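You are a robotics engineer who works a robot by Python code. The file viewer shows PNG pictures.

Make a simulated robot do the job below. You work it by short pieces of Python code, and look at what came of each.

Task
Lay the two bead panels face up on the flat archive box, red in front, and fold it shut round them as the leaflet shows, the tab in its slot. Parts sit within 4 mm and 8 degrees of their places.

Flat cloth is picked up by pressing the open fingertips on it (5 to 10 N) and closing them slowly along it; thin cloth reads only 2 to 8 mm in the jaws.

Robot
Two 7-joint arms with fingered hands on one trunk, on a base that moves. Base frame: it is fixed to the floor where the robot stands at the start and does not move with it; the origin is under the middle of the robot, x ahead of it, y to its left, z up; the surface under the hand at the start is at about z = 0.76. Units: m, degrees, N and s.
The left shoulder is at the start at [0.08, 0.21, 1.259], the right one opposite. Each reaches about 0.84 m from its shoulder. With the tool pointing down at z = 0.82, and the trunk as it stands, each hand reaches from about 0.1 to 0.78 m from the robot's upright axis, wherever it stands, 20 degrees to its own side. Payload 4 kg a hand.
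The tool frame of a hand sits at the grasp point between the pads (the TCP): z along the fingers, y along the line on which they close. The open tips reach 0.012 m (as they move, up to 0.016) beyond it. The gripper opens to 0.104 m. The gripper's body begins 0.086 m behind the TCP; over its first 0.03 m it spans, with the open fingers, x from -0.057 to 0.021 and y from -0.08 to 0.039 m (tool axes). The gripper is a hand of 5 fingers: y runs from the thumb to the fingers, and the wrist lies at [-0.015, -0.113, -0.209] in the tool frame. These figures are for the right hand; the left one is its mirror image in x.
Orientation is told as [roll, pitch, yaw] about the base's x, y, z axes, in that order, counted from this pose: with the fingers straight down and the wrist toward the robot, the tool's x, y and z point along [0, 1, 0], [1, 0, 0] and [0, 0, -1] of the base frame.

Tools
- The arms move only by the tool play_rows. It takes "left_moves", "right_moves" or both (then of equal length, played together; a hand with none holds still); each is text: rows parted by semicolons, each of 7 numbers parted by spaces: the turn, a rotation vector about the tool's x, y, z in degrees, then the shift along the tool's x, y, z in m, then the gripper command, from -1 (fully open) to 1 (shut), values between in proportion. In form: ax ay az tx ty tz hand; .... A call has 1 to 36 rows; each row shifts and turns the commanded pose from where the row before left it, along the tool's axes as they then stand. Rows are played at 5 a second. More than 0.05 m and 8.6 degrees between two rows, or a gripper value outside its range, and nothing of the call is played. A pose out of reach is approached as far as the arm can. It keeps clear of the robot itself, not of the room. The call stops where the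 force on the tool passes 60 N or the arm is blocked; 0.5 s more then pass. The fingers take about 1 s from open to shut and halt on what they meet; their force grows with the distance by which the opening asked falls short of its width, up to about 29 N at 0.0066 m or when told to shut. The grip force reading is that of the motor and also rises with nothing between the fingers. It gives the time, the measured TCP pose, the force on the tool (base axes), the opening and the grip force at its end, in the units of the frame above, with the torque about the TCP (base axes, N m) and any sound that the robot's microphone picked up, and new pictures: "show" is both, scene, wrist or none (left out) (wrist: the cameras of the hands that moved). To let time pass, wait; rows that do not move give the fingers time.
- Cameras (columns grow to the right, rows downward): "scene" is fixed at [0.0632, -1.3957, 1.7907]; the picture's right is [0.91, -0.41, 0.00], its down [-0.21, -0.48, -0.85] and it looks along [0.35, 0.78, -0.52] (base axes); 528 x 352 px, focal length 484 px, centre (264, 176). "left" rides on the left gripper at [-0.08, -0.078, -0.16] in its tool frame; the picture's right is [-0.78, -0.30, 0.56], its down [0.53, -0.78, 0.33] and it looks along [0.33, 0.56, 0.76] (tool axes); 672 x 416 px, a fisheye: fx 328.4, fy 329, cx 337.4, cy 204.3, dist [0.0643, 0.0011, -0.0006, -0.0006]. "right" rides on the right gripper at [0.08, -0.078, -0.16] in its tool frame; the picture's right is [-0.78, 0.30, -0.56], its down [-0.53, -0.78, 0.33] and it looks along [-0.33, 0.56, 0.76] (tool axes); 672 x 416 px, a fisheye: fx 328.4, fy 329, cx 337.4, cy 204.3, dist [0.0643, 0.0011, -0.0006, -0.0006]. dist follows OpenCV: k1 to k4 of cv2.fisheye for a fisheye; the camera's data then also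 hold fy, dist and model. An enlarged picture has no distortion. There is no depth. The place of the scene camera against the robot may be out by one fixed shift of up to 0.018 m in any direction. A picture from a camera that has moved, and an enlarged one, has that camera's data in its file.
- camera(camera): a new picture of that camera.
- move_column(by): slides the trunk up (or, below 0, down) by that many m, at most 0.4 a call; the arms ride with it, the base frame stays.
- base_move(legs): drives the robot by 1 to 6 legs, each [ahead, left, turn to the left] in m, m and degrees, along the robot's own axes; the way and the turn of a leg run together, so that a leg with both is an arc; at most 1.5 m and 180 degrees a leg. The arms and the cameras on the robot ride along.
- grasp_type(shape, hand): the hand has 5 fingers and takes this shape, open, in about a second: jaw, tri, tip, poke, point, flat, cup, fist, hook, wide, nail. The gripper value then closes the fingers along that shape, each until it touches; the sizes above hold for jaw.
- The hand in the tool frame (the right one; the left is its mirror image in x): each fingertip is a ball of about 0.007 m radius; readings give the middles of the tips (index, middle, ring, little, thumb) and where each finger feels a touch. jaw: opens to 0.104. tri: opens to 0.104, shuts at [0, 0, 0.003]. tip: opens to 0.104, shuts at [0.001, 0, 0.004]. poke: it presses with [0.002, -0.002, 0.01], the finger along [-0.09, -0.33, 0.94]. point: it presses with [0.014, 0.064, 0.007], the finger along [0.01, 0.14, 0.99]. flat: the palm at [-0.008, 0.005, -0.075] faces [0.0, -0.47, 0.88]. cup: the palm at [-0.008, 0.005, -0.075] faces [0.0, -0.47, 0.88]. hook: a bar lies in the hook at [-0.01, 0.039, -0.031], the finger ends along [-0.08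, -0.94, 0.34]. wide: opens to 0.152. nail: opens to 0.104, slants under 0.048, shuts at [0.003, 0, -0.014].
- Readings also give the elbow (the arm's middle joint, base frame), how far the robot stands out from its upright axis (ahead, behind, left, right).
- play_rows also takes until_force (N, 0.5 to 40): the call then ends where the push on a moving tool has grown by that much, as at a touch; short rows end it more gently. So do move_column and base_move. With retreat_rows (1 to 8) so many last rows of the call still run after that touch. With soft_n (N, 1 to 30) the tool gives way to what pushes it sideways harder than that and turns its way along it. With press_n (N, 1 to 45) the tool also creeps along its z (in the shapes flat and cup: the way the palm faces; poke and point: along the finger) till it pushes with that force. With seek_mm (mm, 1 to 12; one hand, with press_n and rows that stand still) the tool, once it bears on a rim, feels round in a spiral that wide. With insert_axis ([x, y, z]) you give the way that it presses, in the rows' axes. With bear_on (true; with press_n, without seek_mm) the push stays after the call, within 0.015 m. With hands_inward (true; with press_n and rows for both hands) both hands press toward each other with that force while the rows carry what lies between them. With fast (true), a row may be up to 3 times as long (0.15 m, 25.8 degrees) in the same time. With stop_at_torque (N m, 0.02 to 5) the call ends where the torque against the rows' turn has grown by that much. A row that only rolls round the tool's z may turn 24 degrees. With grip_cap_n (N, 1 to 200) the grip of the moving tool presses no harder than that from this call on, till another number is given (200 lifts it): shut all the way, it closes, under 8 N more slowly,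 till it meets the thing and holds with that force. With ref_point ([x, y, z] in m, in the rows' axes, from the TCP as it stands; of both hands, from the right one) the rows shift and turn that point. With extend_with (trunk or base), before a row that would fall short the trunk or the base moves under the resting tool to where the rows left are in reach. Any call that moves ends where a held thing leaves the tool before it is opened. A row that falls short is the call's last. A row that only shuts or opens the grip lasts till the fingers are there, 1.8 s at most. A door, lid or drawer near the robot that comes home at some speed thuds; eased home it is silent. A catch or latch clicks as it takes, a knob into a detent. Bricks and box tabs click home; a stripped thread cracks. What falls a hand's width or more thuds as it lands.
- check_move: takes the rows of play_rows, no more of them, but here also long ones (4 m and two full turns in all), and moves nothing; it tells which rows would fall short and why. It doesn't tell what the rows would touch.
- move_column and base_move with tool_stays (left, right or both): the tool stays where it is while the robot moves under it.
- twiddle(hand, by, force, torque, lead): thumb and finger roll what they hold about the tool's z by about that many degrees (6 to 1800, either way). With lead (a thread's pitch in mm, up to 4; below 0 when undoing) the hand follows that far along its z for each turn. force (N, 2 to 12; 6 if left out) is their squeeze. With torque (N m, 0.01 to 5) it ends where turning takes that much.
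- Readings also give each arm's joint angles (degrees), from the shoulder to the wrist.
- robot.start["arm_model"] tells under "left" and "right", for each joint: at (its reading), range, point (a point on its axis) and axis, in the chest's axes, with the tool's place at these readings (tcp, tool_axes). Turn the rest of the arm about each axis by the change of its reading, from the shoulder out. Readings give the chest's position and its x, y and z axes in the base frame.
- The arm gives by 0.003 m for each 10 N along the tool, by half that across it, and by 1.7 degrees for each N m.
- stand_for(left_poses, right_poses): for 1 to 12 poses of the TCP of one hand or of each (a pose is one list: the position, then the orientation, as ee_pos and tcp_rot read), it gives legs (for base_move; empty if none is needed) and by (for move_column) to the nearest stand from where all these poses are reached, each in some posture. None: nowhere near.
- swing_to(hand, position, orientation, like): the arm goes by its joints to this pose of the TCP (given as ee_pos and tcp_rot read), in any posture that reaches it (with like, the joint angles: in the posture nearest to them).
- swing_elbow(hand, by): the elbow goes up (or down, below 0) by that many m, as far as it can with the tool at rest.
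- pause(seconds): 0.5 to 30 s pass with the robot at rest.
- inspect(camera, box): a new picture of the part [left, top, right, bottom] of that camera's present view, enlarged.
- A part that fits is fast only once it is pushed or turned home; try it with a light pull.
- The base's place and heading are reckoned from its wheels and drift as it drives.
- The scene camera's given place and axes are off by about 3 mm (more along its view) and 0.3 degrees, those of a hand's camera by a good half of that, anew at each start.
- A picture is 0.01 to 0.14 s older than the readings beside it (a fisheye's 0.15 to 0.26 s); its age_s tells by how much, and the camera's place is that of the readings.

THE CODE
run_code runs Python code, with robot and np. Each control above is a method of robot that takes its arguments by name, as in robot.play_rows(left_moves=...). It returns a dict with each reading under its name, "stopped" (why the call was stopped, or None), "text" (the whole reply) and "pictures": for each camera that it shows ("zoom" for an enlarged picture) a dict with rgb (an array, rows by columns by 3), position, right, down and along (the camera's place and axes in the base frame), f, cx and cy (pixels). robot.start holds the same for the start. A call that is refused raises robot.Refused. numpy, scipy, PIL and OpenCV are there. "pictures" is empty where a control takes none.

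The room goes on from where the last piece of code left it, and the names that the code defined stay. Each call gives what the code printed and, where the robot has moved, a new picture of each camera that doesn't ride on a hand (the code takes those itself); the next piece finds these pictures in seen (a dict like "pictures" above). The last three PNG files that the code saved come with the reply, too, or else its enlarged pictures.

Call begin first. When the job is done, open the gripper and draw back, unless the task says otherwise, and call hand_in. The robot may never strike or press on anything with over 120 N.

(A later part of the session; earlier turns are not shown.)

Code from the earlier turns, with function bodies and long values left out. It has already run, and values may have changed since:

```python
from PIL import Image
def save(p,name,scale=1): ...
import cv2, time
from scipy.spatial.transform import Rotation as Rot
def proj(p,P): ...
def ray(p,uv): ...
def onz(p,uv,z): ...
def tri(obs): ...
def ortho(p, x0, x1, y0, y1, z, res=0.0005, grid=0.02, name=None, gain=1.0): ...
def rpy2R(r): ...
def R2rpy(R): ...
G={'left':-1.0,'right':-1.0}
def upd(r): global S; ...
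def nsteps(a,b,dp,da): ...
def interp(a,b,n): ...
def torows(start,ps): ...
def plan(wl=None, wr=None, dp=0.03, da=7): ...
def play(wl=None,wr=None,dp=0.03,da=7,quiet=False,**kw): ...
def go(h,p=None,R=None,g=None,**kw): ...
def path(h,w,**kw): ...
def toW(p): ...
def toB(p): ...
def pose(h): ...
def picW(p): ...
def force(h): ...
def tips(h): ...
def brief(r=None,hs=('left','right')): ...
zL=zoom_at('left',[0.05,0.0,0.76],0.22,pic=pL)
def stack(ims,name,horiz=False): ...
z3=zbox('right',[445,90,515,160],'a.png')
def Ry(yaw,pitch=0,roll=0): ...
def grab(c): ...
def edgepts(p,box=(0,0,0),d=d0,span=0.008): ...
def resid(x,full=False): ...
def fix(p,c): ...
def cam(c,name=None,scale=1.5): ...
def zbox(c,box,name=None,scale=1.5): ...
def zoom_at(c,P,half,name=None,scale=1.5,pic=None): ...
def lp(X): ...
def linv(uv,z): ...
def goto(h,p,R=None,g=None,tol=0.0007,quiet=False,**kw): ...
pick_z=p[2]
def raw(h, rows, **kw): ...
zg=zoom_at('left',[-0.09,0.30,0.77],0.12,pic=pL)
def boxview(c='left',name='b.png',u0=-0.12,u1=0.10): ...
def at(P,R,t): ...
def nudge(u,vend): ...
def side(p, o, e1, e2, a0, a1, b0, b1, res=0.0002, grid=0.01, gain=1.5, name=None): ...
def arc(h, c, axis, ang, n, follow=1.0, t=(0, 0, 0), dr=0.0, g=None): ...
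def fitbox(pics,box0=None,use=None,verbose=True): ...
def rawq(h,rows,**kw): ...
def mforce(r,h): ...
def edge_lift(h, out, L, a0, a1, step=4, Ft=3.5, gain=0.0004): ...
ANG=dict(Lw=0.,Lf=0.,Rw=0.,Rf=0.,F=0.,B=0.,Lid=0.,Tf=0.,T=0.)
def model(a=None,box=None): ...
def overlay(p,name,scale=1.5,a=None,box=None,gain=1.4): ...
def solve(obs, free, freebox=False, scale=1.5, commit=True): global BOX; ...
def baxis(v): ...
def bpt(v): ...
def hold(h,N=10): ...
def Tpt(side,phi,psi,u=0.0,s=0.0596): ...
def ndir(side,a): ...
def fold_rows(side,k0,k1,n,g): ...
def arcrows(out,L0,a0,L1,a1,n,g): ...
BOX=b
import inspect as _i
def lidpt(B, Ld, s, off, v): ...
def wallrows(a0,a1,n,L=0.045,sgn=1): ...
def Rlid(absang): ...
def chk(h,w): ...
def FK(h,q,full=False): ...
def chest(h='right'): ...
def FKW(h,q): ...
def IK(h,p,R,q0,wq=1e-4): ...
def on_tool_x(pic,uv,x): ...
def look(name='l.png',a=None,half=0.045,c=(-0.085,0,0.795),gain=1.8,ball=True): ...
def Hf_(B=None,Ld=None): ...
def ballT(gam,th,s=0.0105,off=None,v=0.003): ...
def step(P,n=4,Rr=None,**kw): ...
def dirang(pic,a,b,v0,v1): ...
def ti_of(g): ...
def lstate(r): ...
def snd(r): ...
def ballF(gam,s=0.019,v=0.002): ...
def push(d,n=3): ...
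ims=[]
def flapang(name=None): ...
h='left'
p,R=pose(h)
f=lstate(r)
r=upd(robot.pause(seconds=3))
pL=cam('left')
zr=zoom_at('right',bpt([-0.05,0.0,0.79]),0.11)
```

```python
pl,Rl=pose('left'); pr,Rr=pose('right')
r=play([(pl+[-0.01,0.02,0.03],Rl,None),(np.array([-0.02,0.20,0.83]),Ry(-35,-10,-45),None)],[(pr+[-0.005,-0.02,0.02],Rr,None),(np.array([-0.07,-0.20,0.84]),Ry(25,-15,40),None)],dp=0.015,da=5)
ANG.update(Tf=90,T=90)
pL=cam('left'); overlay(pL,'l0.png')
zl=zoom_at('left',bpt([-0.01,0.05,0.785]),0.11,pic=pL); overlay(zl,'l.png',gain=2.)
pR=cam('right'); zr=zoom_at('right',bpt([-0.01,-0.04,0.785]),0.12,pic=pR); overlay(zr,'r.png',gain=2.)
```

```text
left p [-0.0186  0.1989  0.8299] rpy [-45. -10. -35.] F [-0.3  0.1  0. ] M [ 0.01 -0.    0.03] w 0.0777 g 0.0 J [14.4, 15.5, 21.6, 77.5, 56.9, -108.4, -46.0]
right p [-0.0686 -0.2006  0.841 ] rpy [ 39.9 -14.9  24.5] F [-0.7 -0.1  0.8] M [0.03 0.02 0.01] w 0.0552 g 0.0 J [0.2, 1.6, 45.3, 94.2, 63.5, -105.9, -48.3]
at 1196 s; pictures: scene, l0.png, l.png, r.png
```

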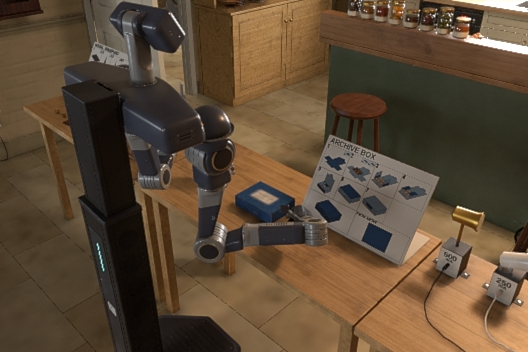

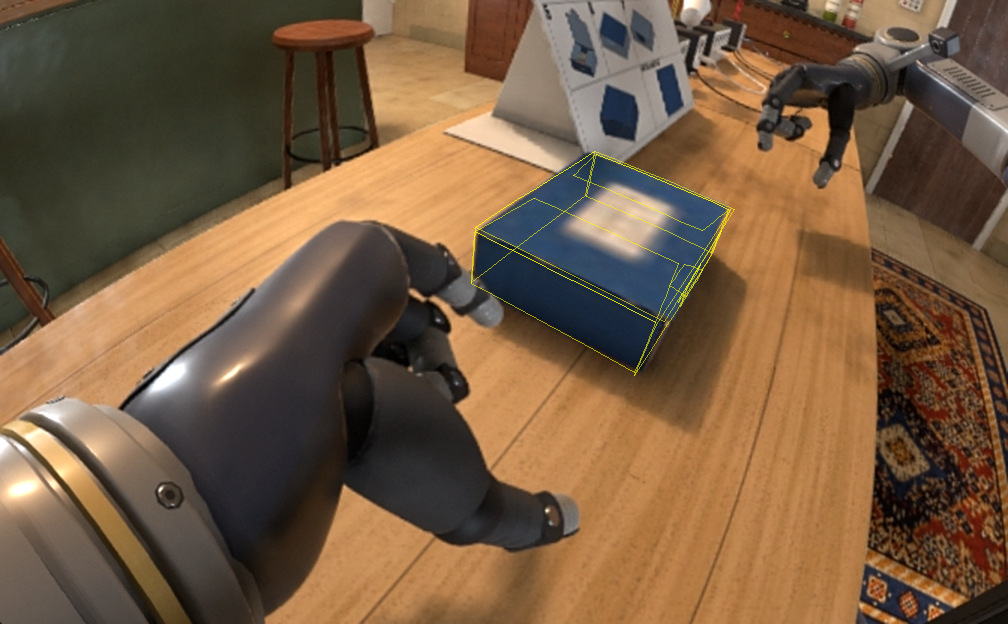

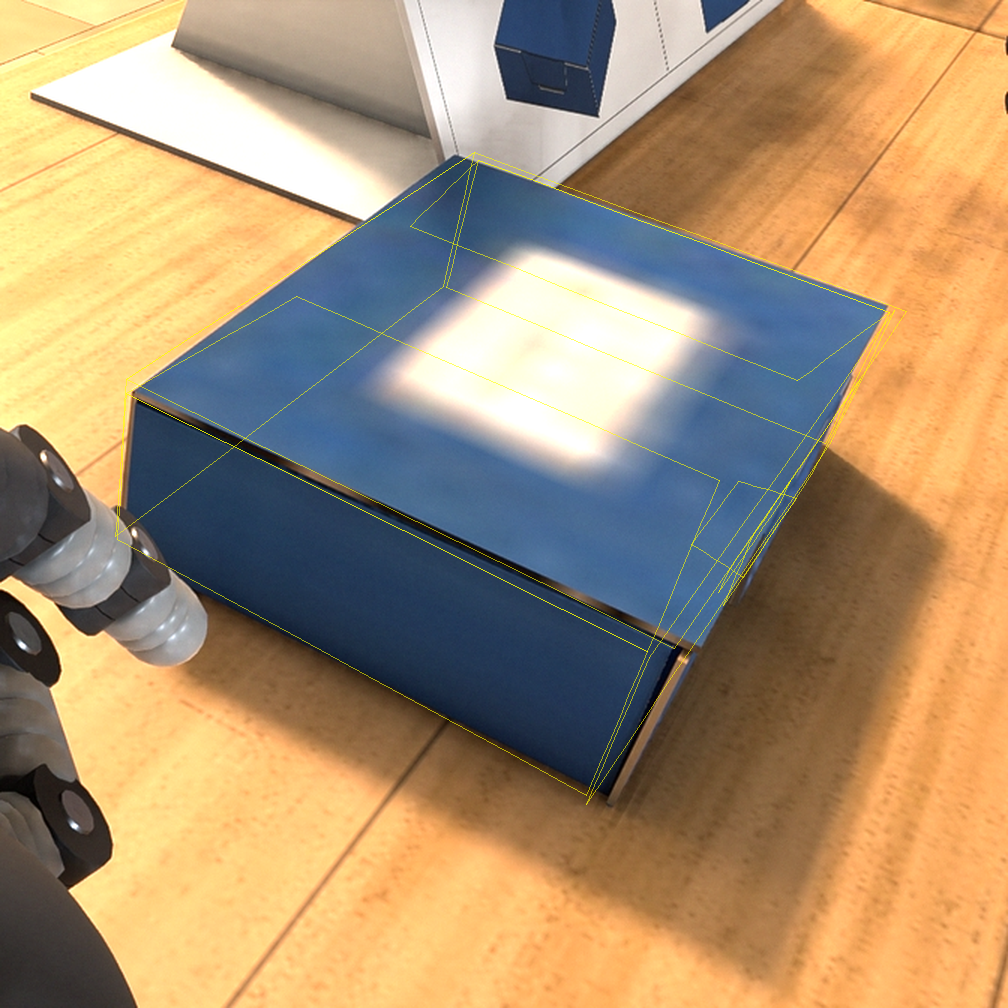

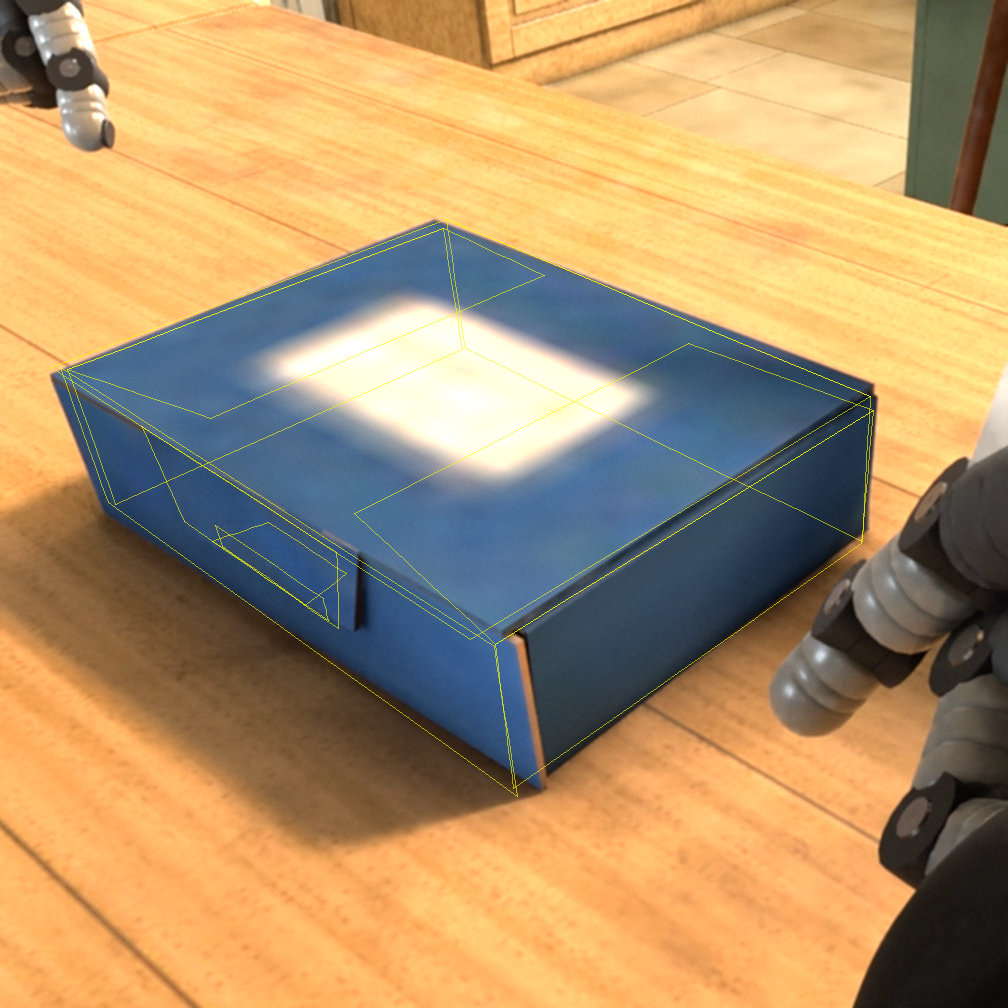

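```python
solve([(zl,{'B1l':(134,396),'B1r':(455,158),'Lid1r':(888,309),'Lid1l':(697,644),'F1l':(686,655),'F0l':(611,802),'Lw1f':(666,652)}),
       (zr,{'F1l':(54,376),'F0l':(107,511),'B1l':(437,223),'B1r':(872,390),'Lid1r':(505,632),'F1r':(517,640),'F0r':(542,786),'Rw1f':(528,634),'Tf0r':(357,553),'Tf1r':(357,627),'B0r':(867,529)})],['F','B','Lid','Tf','Lw','Rw'],freebox=True)
za=zoom_at('left',bpt([-0.066,0.07,0.79]),0.04,pic=pL); save(za,'l0.png',1.3)
for k in range(3):
    r=upd(robot.pause(seconds=30)); print(snd(r))
zb=zoom_at('left',bpt([-0.066,0.07,0.79]),0.04,pic=pL); save(zb,'l.png',1.3)
zr=zoom_at('right',bpt([-0.05,-0.04,0.785]),0.07,pic=pR); overlay(zr,'r.png',gain=2.)
```

```text
{'F': 87.8, 'B': 90.7, 'Lid': 89.5, 'Tf': 91.2, 'Lw': 88.0, 'Rw': 88.1} box [ 0.0281 -0.0042] 4.12 res mm [1.4 2.3 2.1 0.7 1.6 1.3 0.1 1.  0.6 1.6 1.  1.2 1.  1.2 0.8 0.3 0.8 0.4]
[]
[]
[]
at 1286 s; pictures: scene, l0.png, l.png, r.png
```

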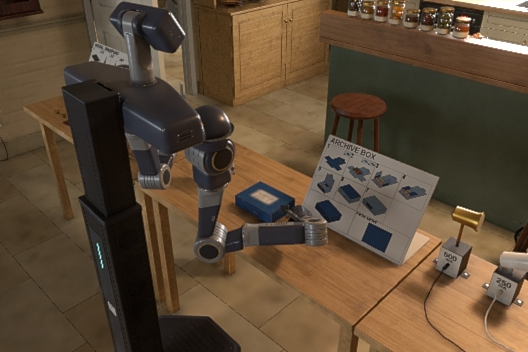

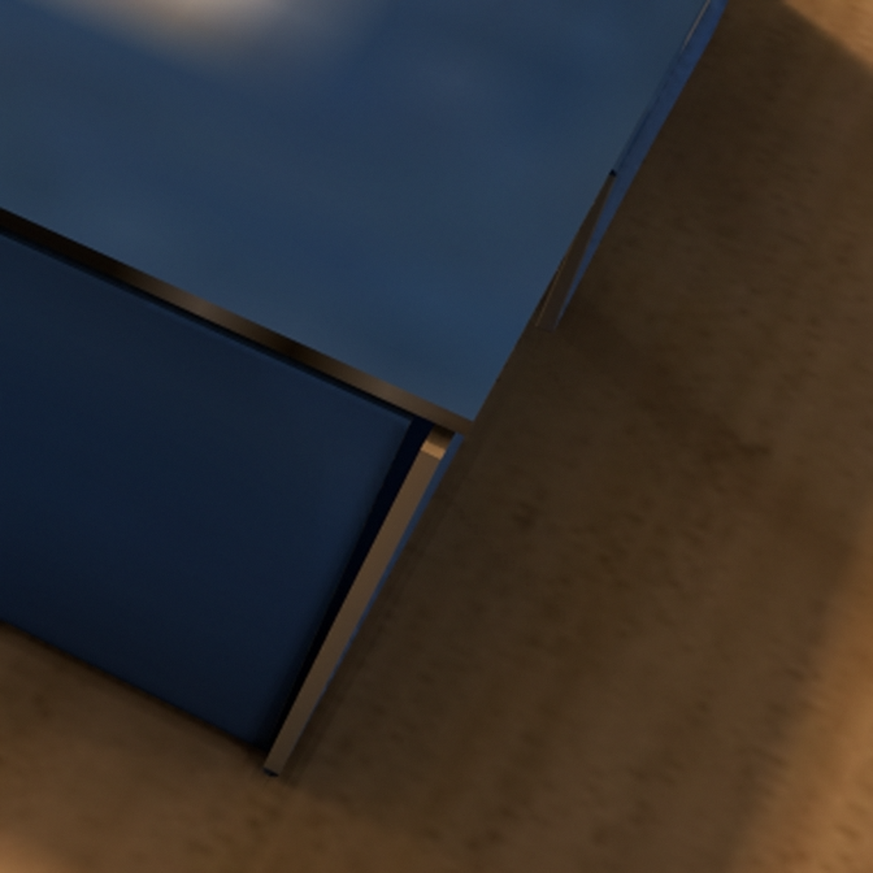

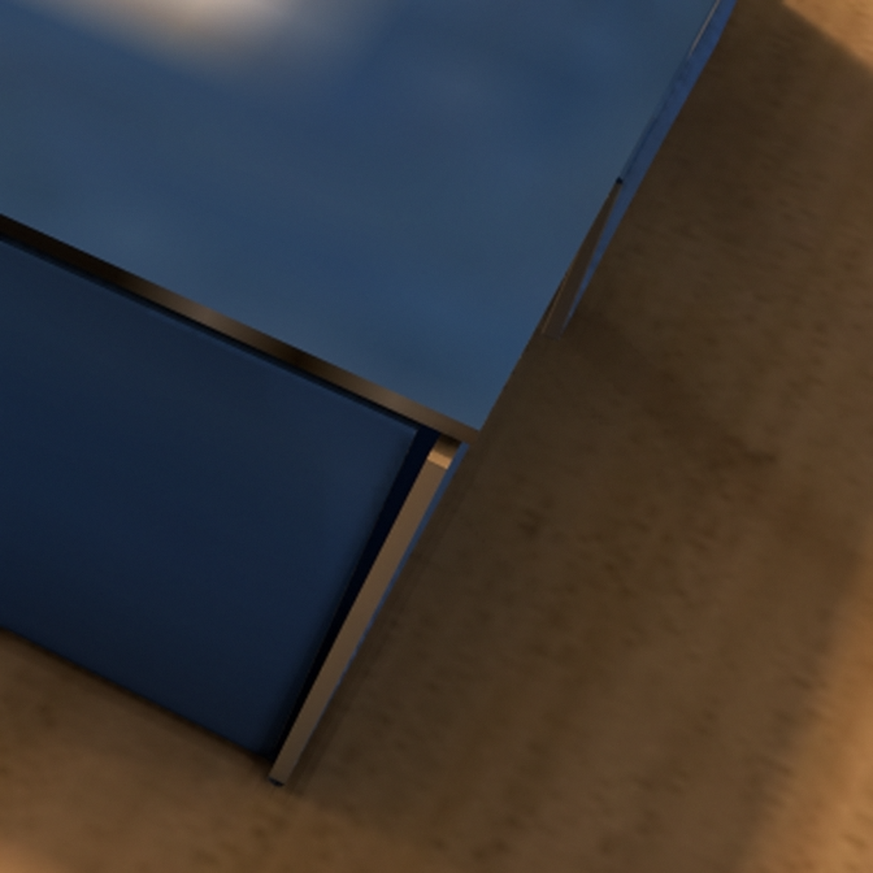

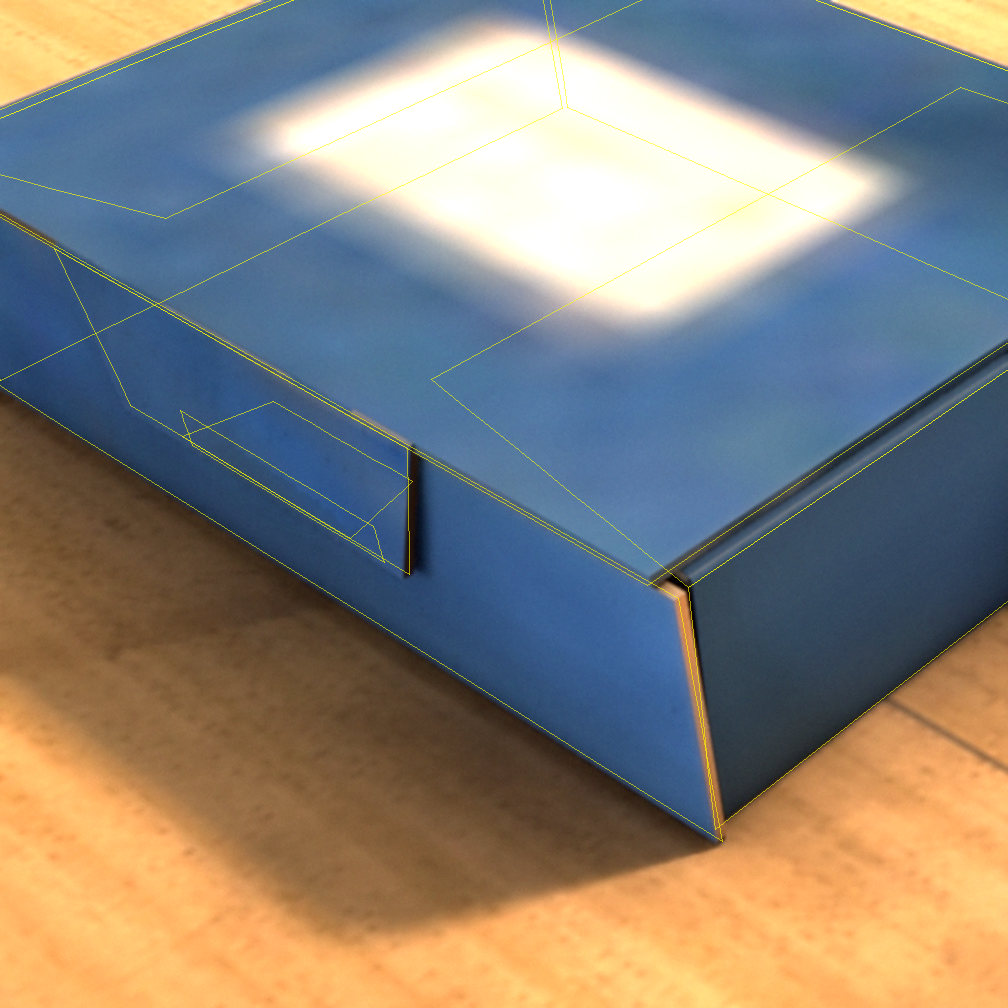

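```python
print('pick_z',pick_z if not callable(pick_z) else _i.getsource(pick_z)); print('zg',zg if not isinstance(zg,dict) else 'pic')
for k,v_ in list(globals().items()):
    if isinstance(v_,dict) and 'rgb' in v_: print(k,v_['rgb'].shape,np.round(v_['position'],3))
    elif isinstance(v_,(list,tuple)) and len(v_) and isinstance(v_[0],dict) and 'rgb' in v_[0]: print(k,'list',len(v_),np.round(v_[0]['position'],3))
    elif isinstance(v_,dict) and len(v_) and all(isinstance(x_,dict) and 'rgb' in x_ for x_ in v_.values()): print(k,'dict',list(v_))
import os; print(os.getcwd(),[f_ for f_ in os.listdir('.') if f_.endswith('.png')])
print(list(robot.start['pictures']))
```

```text
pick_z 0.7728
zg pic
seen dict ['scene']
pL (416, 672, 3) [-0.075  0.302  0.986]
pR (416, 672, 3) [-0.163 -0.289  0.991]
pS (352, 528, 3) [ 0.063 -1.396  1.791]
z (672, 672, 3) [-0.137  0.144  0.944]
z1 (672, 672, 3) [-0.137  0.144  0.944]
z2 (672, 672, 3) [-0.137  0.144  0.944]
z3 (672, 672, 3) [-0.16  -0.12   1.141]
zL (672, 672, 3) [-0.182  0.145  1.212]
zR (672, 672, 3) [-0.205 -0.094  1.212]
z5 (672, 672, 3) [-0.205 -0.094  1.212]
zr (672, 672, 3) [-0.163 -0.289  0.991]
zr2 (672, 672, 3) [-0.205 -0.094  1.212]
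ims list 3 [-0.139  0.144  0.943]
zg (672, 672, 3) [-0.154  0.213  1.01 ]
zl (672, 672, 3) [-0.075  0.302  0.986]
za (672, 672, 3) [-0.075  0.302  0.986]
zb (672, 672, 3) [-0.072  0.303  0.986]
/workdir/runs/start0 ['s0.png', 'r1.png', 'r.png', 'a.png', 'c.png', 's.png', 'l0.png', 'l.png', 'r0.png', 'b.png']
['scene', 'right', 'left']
at 1286 s; pictures: none, as the robot has not moved
```

```python
save(zg,'l.png',1.5); save(z3,'r.png',1.5); save(zL,'l0.png',1.5)
```

```text
at 1286 s; pictures: l.png, r.png, l0.png
```

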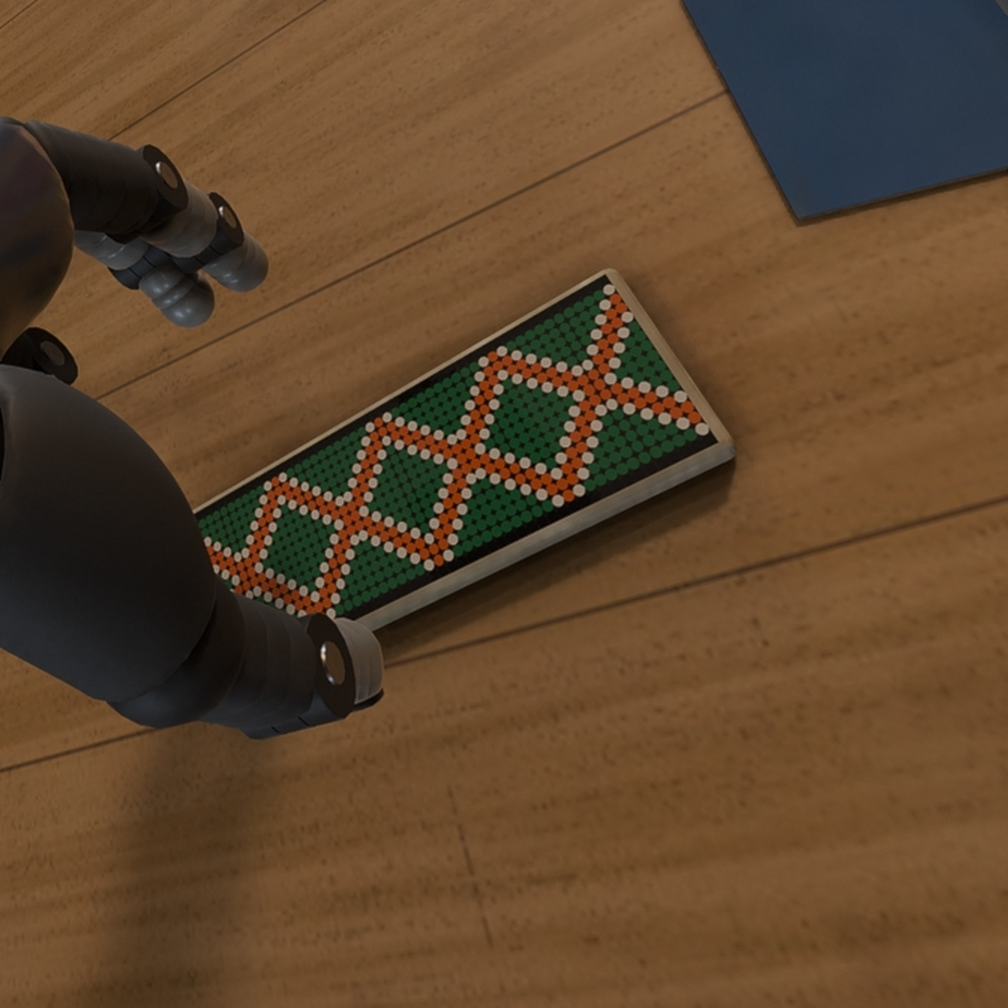

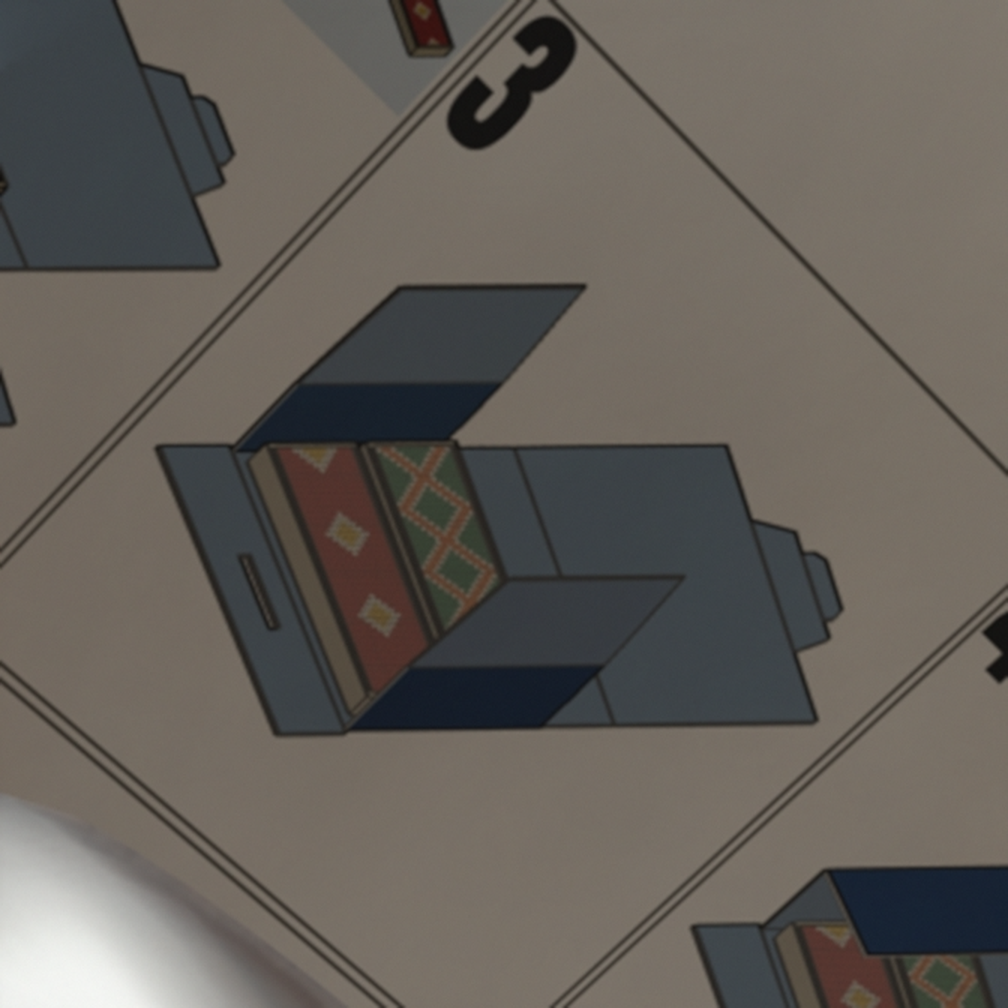

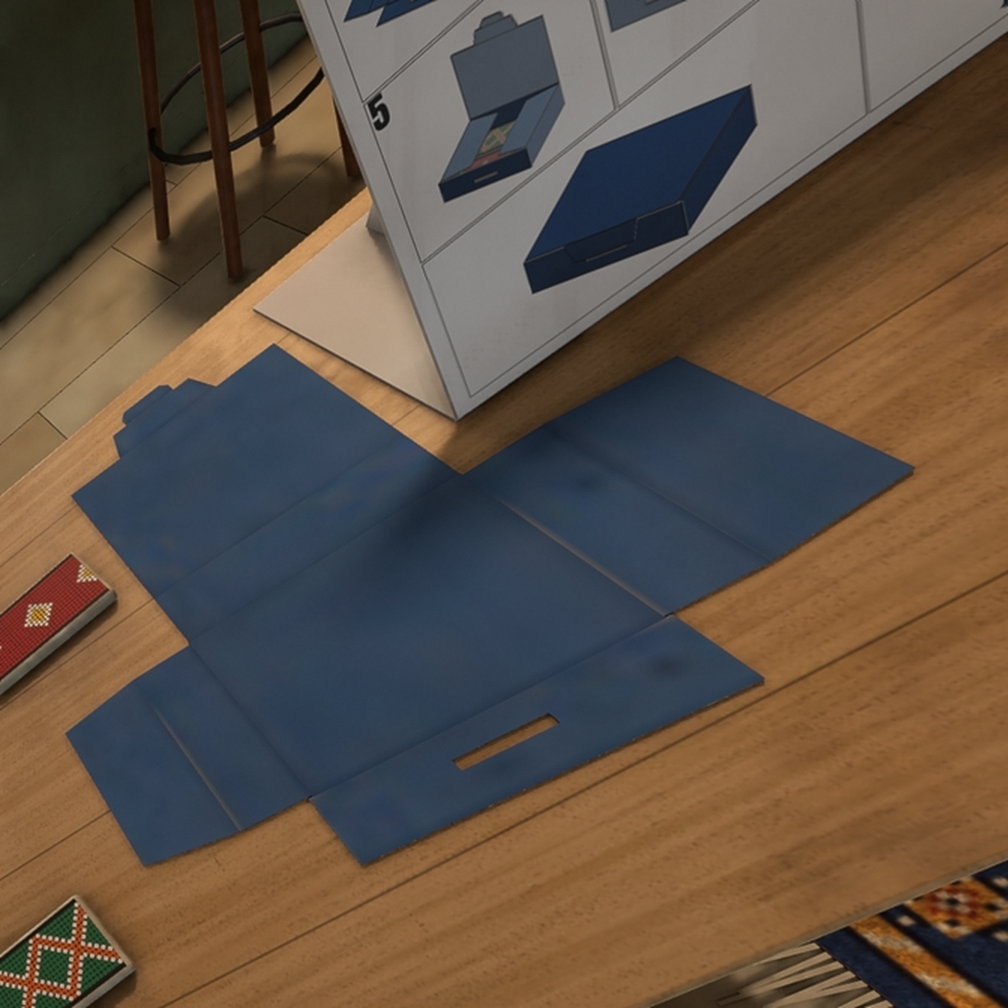

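```python
b1=onz(zg,np.array((733,459))/1.5,0.760); b2=onz(zg,np.array((400,620))/1.5,0.760); print(b1,b2)
e=(b2-b1)/np.linalg.norm(b2-b1); n=np.cross(e,[0,0,1.])
for uv in ((722,441),(560,521),(400,599)):
    d=ray(zg,np.array(uv)/1.5); o=zg['position']; t=((b1-o)@n)/(d@n); print((o+t*d)[2]-0.760)
I=Image.fromarray(zg['rgb']).crop((330,230,510,410)).resize((900,900),Image.LANCZOS); I.save('l.png')
s0=fix(picW(robot.start['pictures']['scene']),'scene'); s1=cam('scene')
for nm,s_ in (('r0.png',s0),('r1.png',s1)):
    I=overlay(s_,None,scale=6,a=dict(Lw=0,Lf=0,Rw=0,Rf=0,F=0,B=0,Lid=0,Tf=0,T=0) if s_ is s0 else None,box=np.zeros(3) if s_ is s0 else None,gain=1.5)
    I.crop((190*6,150*6,360*6,270*6)).save(nm)
```

```text
[-0.1077  0.2274  0.76  ] [-0.1274  0.326   0.76  ]
0.023384242291529023
0.023249162956463065
0.024160752887142367
at 1286 s; pictures: l.png, r0.png, r1.png
```

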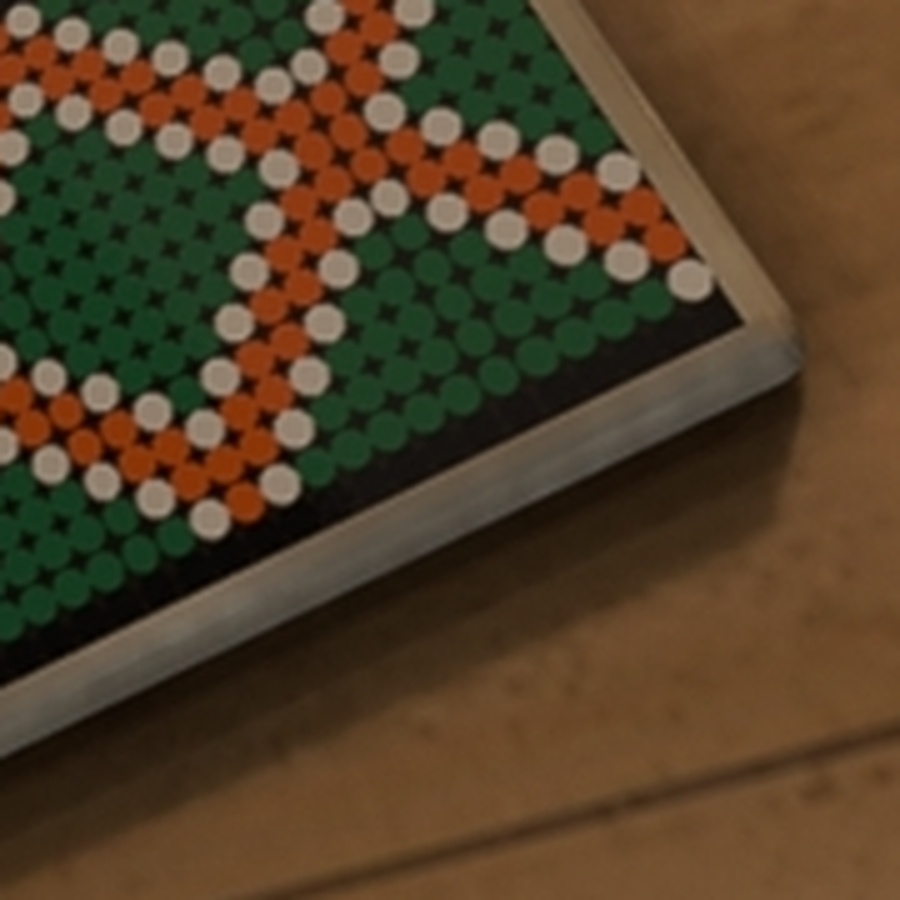

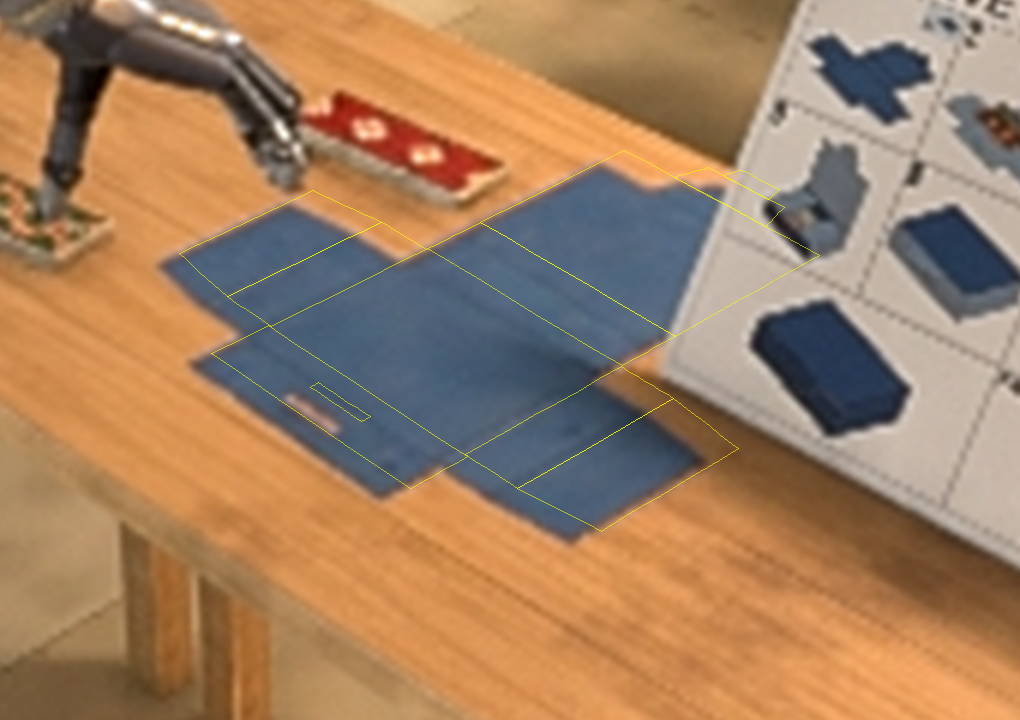

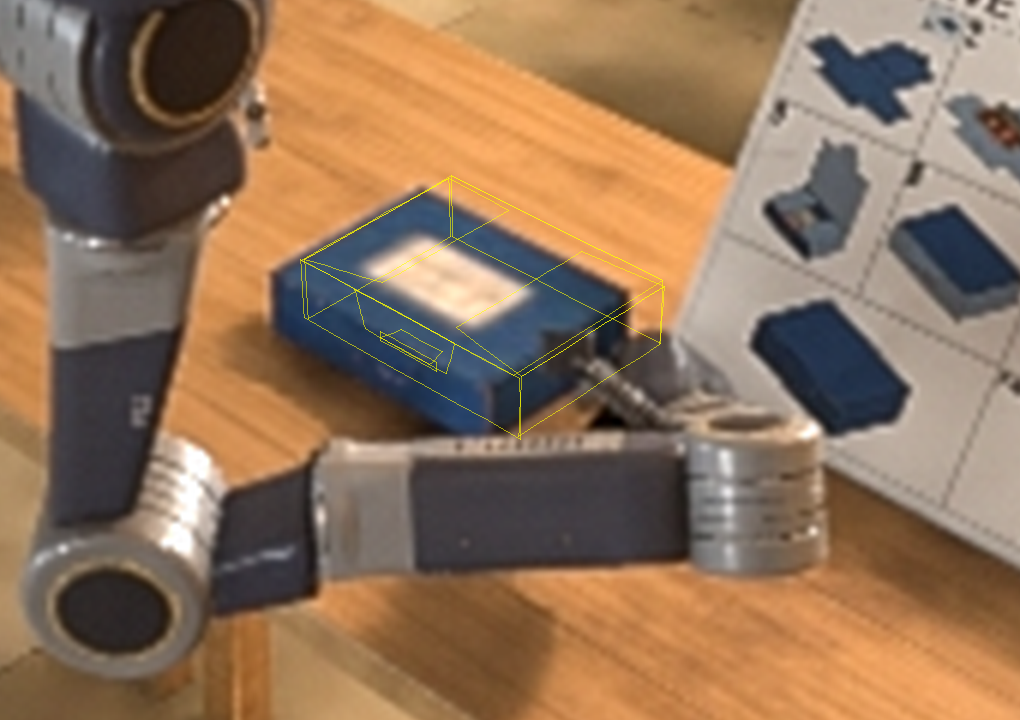

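```python
I=Image.fromarray(zL['rgb']).crop((0,360,100,460)).resize((900,900),Image.LANCZOS); I.save('l.png')
pr,Rr=pose('right')
r=go('right',[-0.14,-0.31,0.85],Rr,dp=0.02)
from scipy.spatial import ConvexHull
def blue(p):
    a=p['rgb'].astype(float); return np.clip((a[...,2]-a[...,0])/(a.sum(2)+20)*1.0,-0.35,0.15)
def sil(p,polys,ss=8):
    H,W=p['rgb'].shape[:2]; M=np.zeros((H*ss//1,W*ss//1),np.uint8)
    for X in polys: cv2.fillPoly(M,[np.round(proj(p,np.array(X))*ss*16-8).astype(np.int32)],255,shift=4)
    return cv2.GaussianBlur(cv2.resize(M,(W,H),interpolation=cv2.INTER_AREA).astype(float)/255,(0,0),0.6)
FL=dict(Lw=0,Lf=0,Rw=0,Rf=0,F=0,B=0,Lid=0,Tf=0,T=0)
def flatpolys(b):
    P,_=model(FL,b); o=[[P[n+'0'+a],P[n+'1'+a],P[n+'1'+c],P[n+'0'+c]] for n,a,c in [(k,'b','f') for k in('Lw','Lf','Rw','Rf')]+[(k,'l','r') for k in('F','B','Lid','Tf','T')]]
    return o+[[P['F0l'],P['F0r'],P['B0r'],P['B0l']]]
s1=cam('scene','r1.png',2)
zs=zbox('scene',[215,160,335,240],'r.png',2)
print(zs['rgb'].shape)
```

```text
right p [-0.1354 -0.3034  0.8499] rpy [ 39.9 -14.9  24.8] F [ 0.2 -0.8  0.1] M [-0.01  0.   -0.01] w 0.0552 g 0.1 J [107.2, 15.4, -51.5, 86.2, 76.2, -115.1, -52.4]
   > right hand out of reach, approached as far as the arm can: row 7 (row 7: joint 1, 6 at its end (1 is at the shoulder); short by 0.006 m and 0.0 degrees)
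(352, 528, 3)
at 1289 s; pictures: scene, l.png, r1.png, r.png
```

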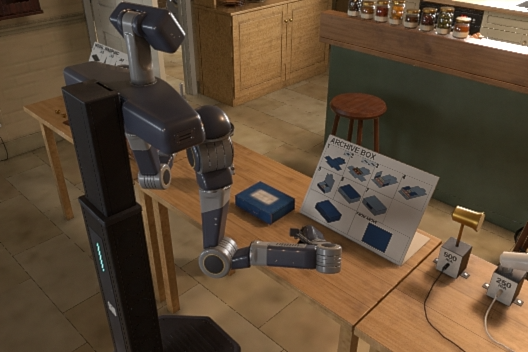

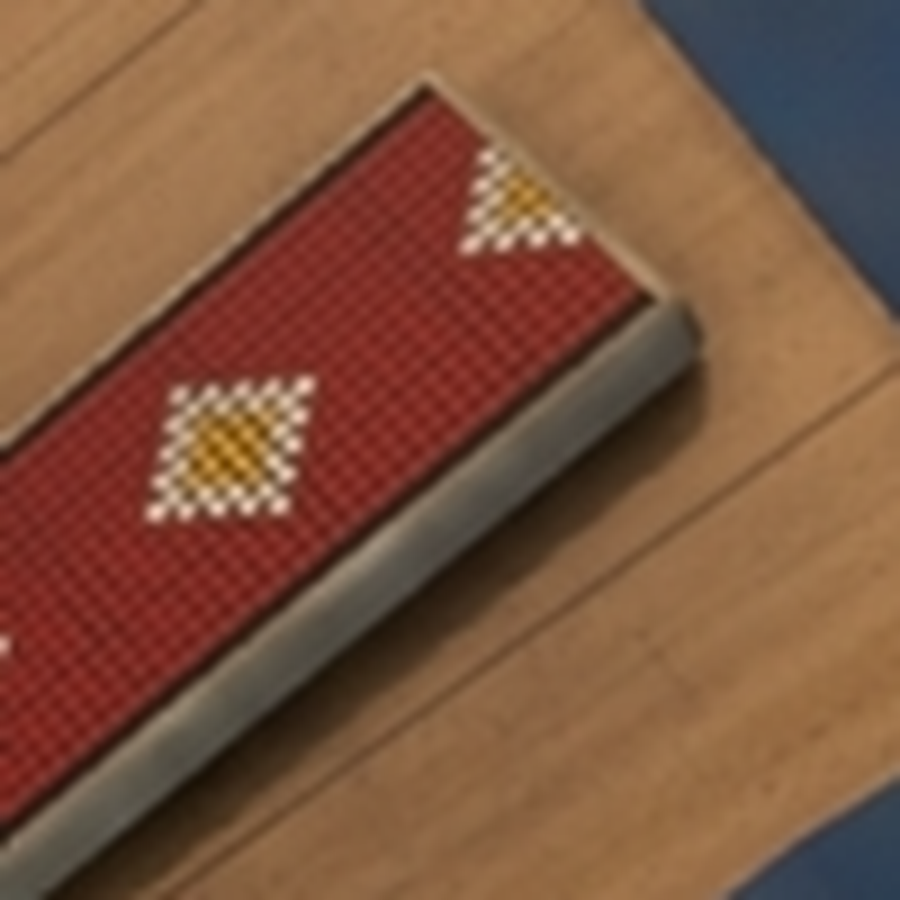

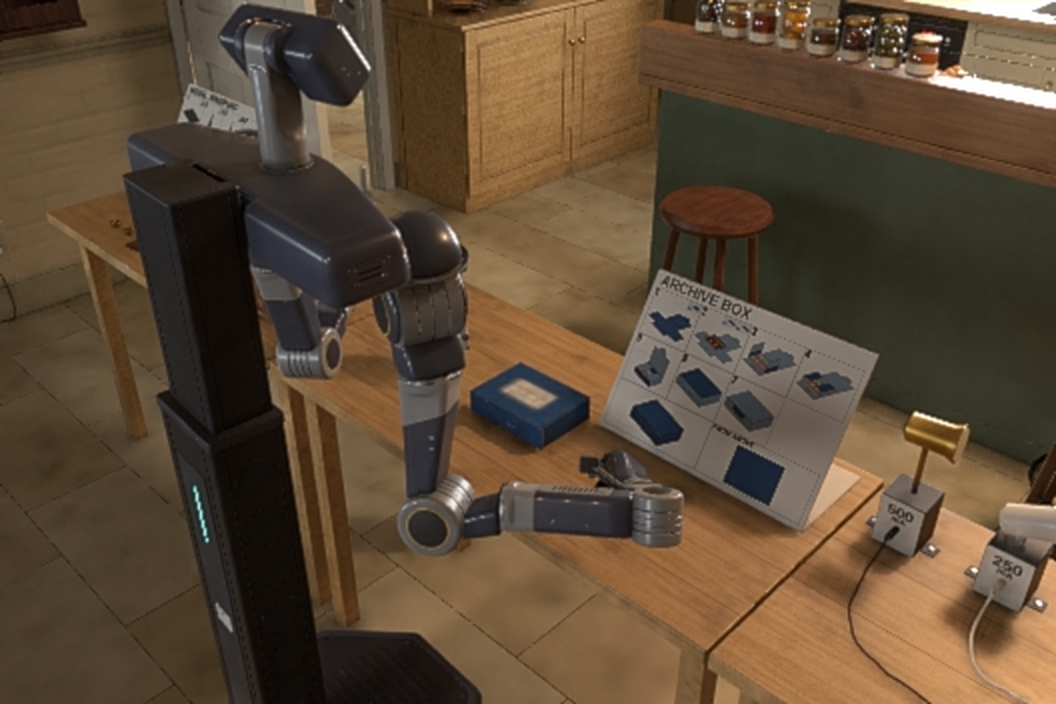

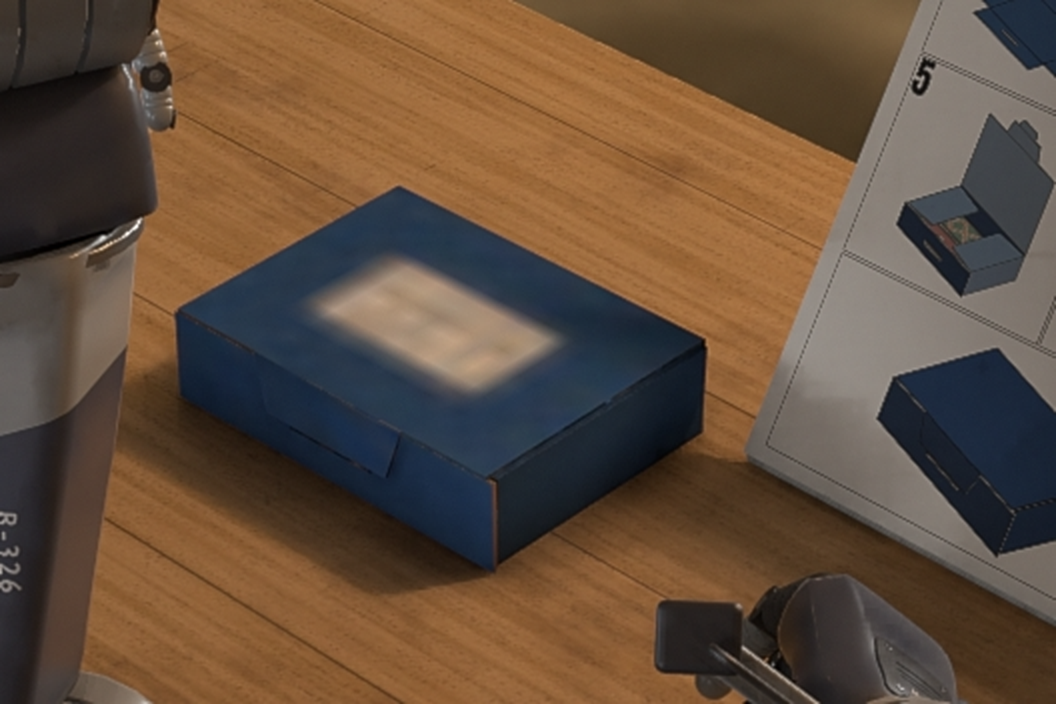

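```python
zz=zL
f_=lambda uv: np.array([uv[0]/9,uv[1]/9+360])
b1=onz(zz,f_((700,352)),0.760); b2=onz(zz,f_((45,897)),0.760)
e=(b2-b1)/np.linalg.norm(b2-b1); n=np.cross(e,[0,0,1.])
for uv in ((665,308),(340,570),(10,860)):
    d=ray(zz,f_(uv)); o=zz['position']; t=((b1-o)@n)/(d@n); print('thickness',round((o+t*d)[2]-0.760,4))
from scipy.optimize import minimize
def fitsil(p,polyf,b0,roi,mask=None):
    Bm=blue(p); l,t,r_,b_=roi; m=np.zeros(Bm.shape,bool); m[t:b_,l:r_]=True
    if mask is not None: m&=mask
    def cost(x):
        M=sil(p,polyf(np.array([x[0]/1000,x[1]/1000,np.radians(x[2])])))
        A_=np.c_[M[m],np.ones(m.sum())]; c_=np.linalg.lstsq(A_,Bm[m],rcond=None)[0]; return ((A_@c_-Bm[m])**2).sum()
    s=minimize(cost,b0,method='Nelder-Mead',options=dict(initial_simplex=np.array(b0)+np.r_[np.zeros((1,3)),np.diag([6,6,2])],xatol=0.1,fatol=1e-3)); return s.x,s.fun
yy,xx=np.mgrid[:352,:528]
mask=(xx<301+(212-yy)*0.42-2)|(yy>212+(xx-301)*0.52+3)
print('start',fitsil(s0,flatpolys,[-18,2,0],(212,176,312,245),mask))
def closedpolys(b):
    X=np.array([[u_,v_,z_] for u_ in(-0.0675,0.0667) for v_ in(-0.0905,0.0905) for z_ in(0.7605,0.8085)])
    X=X@Rot.from_euler('z',b[2]).as_matrix().T+[b[0],b[1],0]; uv=proj(s1,X); return [X[ConvexHull(uv).vertices]]
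m2=sil(s1,[[ [0,0,0.8085]+0*np.zeros(3)]*3])<2
lab=(s1['rgb'].astype(float).sum(2)>300)&(np.hypot(xx-264,(yy-197)*1.5)<19)
print('now',fitsil(s1,closedpolys,[8,0,4],(233,176,299,228),np.hypot((xx-264)/1.0,(yy-197)*1.6)>17))
```

```text
thickness 0.0124
thickness 0.0142
thickness 0.0119
start (array([-19.051 ,   2.0817,  -0.6041]), np.float64(12.514705666583263))
now (array([4.2001, 4.1074, 3.4766]), np.float64(9.465786331886681))
at 1289 s; pictures: none, as the robot has not moved
```

```python
h='left'
pl,Rl=pose(h)
r=go(h,[-0.02,0.17,0.88],Ry(-15,0,-15),dp=0.02,da=5,quiet=True)
r=upd(robot.grasp_type(shape='tip',hand='left')); G[h]=-1
Rs=Ry(2,0,0)
r=go(h,[BOX[0],BOX[1],0.86],Rs,g=-0.55,dp=0.02,da=5,quiet=True)
r=goto(h,[BOX[0],BOX[1],0.830],Rs,dp=0.01)
print(tips(h)[[0,4]].round(4))
for i in range(14):
    r=rawq(h,[((0,0,-0.0012),G[h])]+[((0,0,0),G[h])]*2); f=mforce(r,h)
    if f[2]>3.5: break
print(f,tips(h)[[0,4]].round(4),r.get('left_touch'))
pL=cam('left'); overlay(pL,'l.png')
```

```text
left p [ 0.0274 -0.0031  0.8306] rpy [-0.1 -0.2  2. ] F [0.4 0.1 0.2] M [0.02 0.03 0.01] w 0.0826 g 0.2 J [-28.5, 16.0, -13.8, 95.0, -21.6, -83.0, 42.3]
[[ 0.0746 -0.0013  0.8272]
 [-0.0219 -0.0048  0.8282]]
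[-2.0959  0.5748  7.03  ] [[ 0.0716 -0.0028  0.8146]
 [-0.0173 -0.0062  0.8153]] [[-0.0028, 0.0476, 0.0121], None, None, None, [-0.0045, -0.0494, 0.0116]]
at 1307 s; pictures: scene, l.png
```

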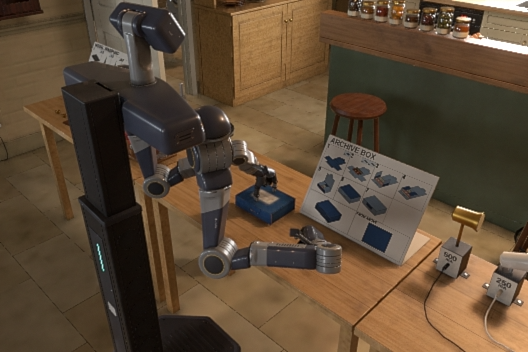

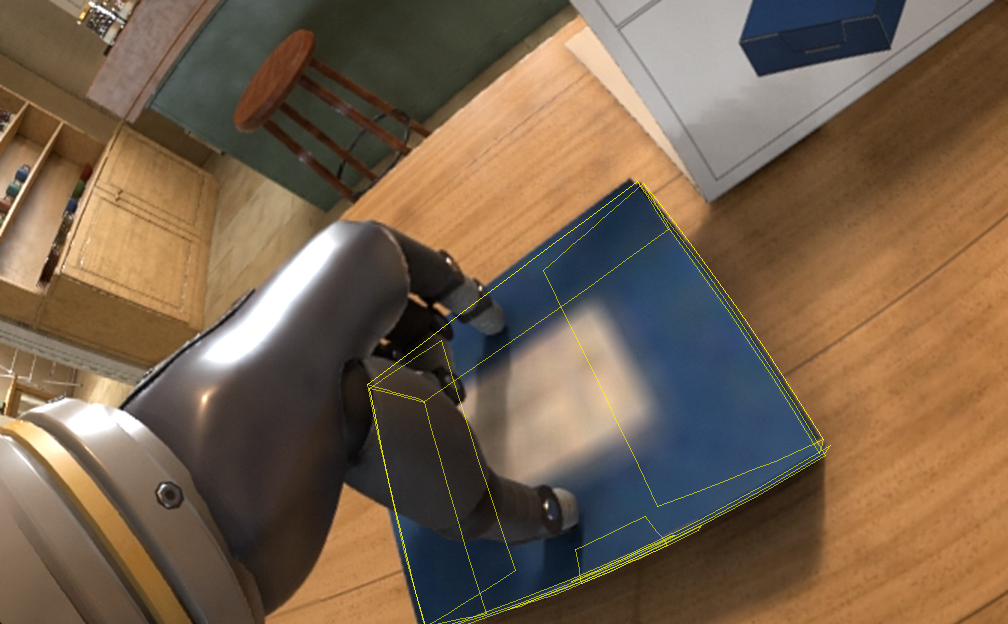

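```python
h='left'
N=20; d=np.array([-0.0243,-0.002,0])
r=rawq(h,[(d/N,G[h],(0,0,-4.4/N))]*N+[((0,0,0),G[h])]*3); print(mforce(r,h),tips(h)[[0,4]].round(4),snd(r))
r=rawq(h,[((0,0,0.0015),G[h])]*4+[((0,0,0.006),G[h])]*6); print(snd(r))
r=go(h,[-0.03,0.19,0.88],Ry(-25,-8,-30),g=-1,dp=0.02,da=5)
s1=cam('scene')
l0=proj(s1,[-0.019,0.002,0.8085]); print(l0)
print('now',fitsil(s1,closedpolys,[-16,2,0],(231,177,297,231),np.hypot((xx-l0[0])/1.0,(yy-l0[1])*1.6)>17))
zs=zbox('scene',[215,160,335,240],'r.png',2)
BOX=BOX+[-0.0233,-0.002,np.radians(-4.1)]
pL=cam('left'); zl=zoom_at('left',bpt([-0.01,0.02,0.785]),0.13,pic=pL); overlay(zl,'l.png',gain=1.6)
```

```text
Traceback (most recent call last):
  File "code146", line 4, in <module>
    r=rawq(h,[(d/N,G[h],(0,0,-4.4/N))]*N+[((0,0,0),G[h])]*3); print(mforce(r,h),tips(h)[[0,4]].round(4),snd(r))
                                                                    ~~~~~~^^^^^
  File "code41", line 9, in mforce
    def mforce(r,h): return WR.T@np.array(r[h+'_mean force'])
                                          ~^^^^^^^^^^^^^^^^^
KeyError: 'left_mean force'
at 1310 s; pictures: scene
```

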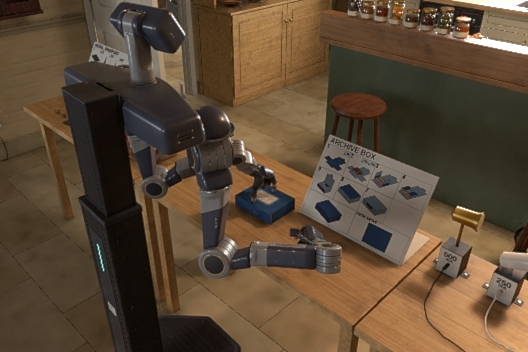

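```python
print(r['stopped']); brief(r,['left']); print(tips('left')[[0,4]].round(4))
pL=cam('left'); overlay(pL,'l.png')
zs=zbox('scene',[215,160,335,240],'r.png',2)
```

```text
stopped in row 11 (left hand): the held thing left the tool; the commanded pose is now the measured one
left p [ 0.0201 -0.0035  0.8198] rpy [-0.3  0.   0.4] F [-0.5 -0.3  0. ] M [0. 0. 0.] w 0.0821 g 0.1 J [-28.3, 13.9, -14.0, 95.6, -21.2, -80.8, 41.5]
   > stopped in row 11 (left hand): the held thing left the tool; the commanded pose is now the measured one
[[ 0.0667 -0.0028  0.8158]
 [-0.0294 -0.0038  0.8171]]
at 1310 s; pictures: l.png, r.png
```

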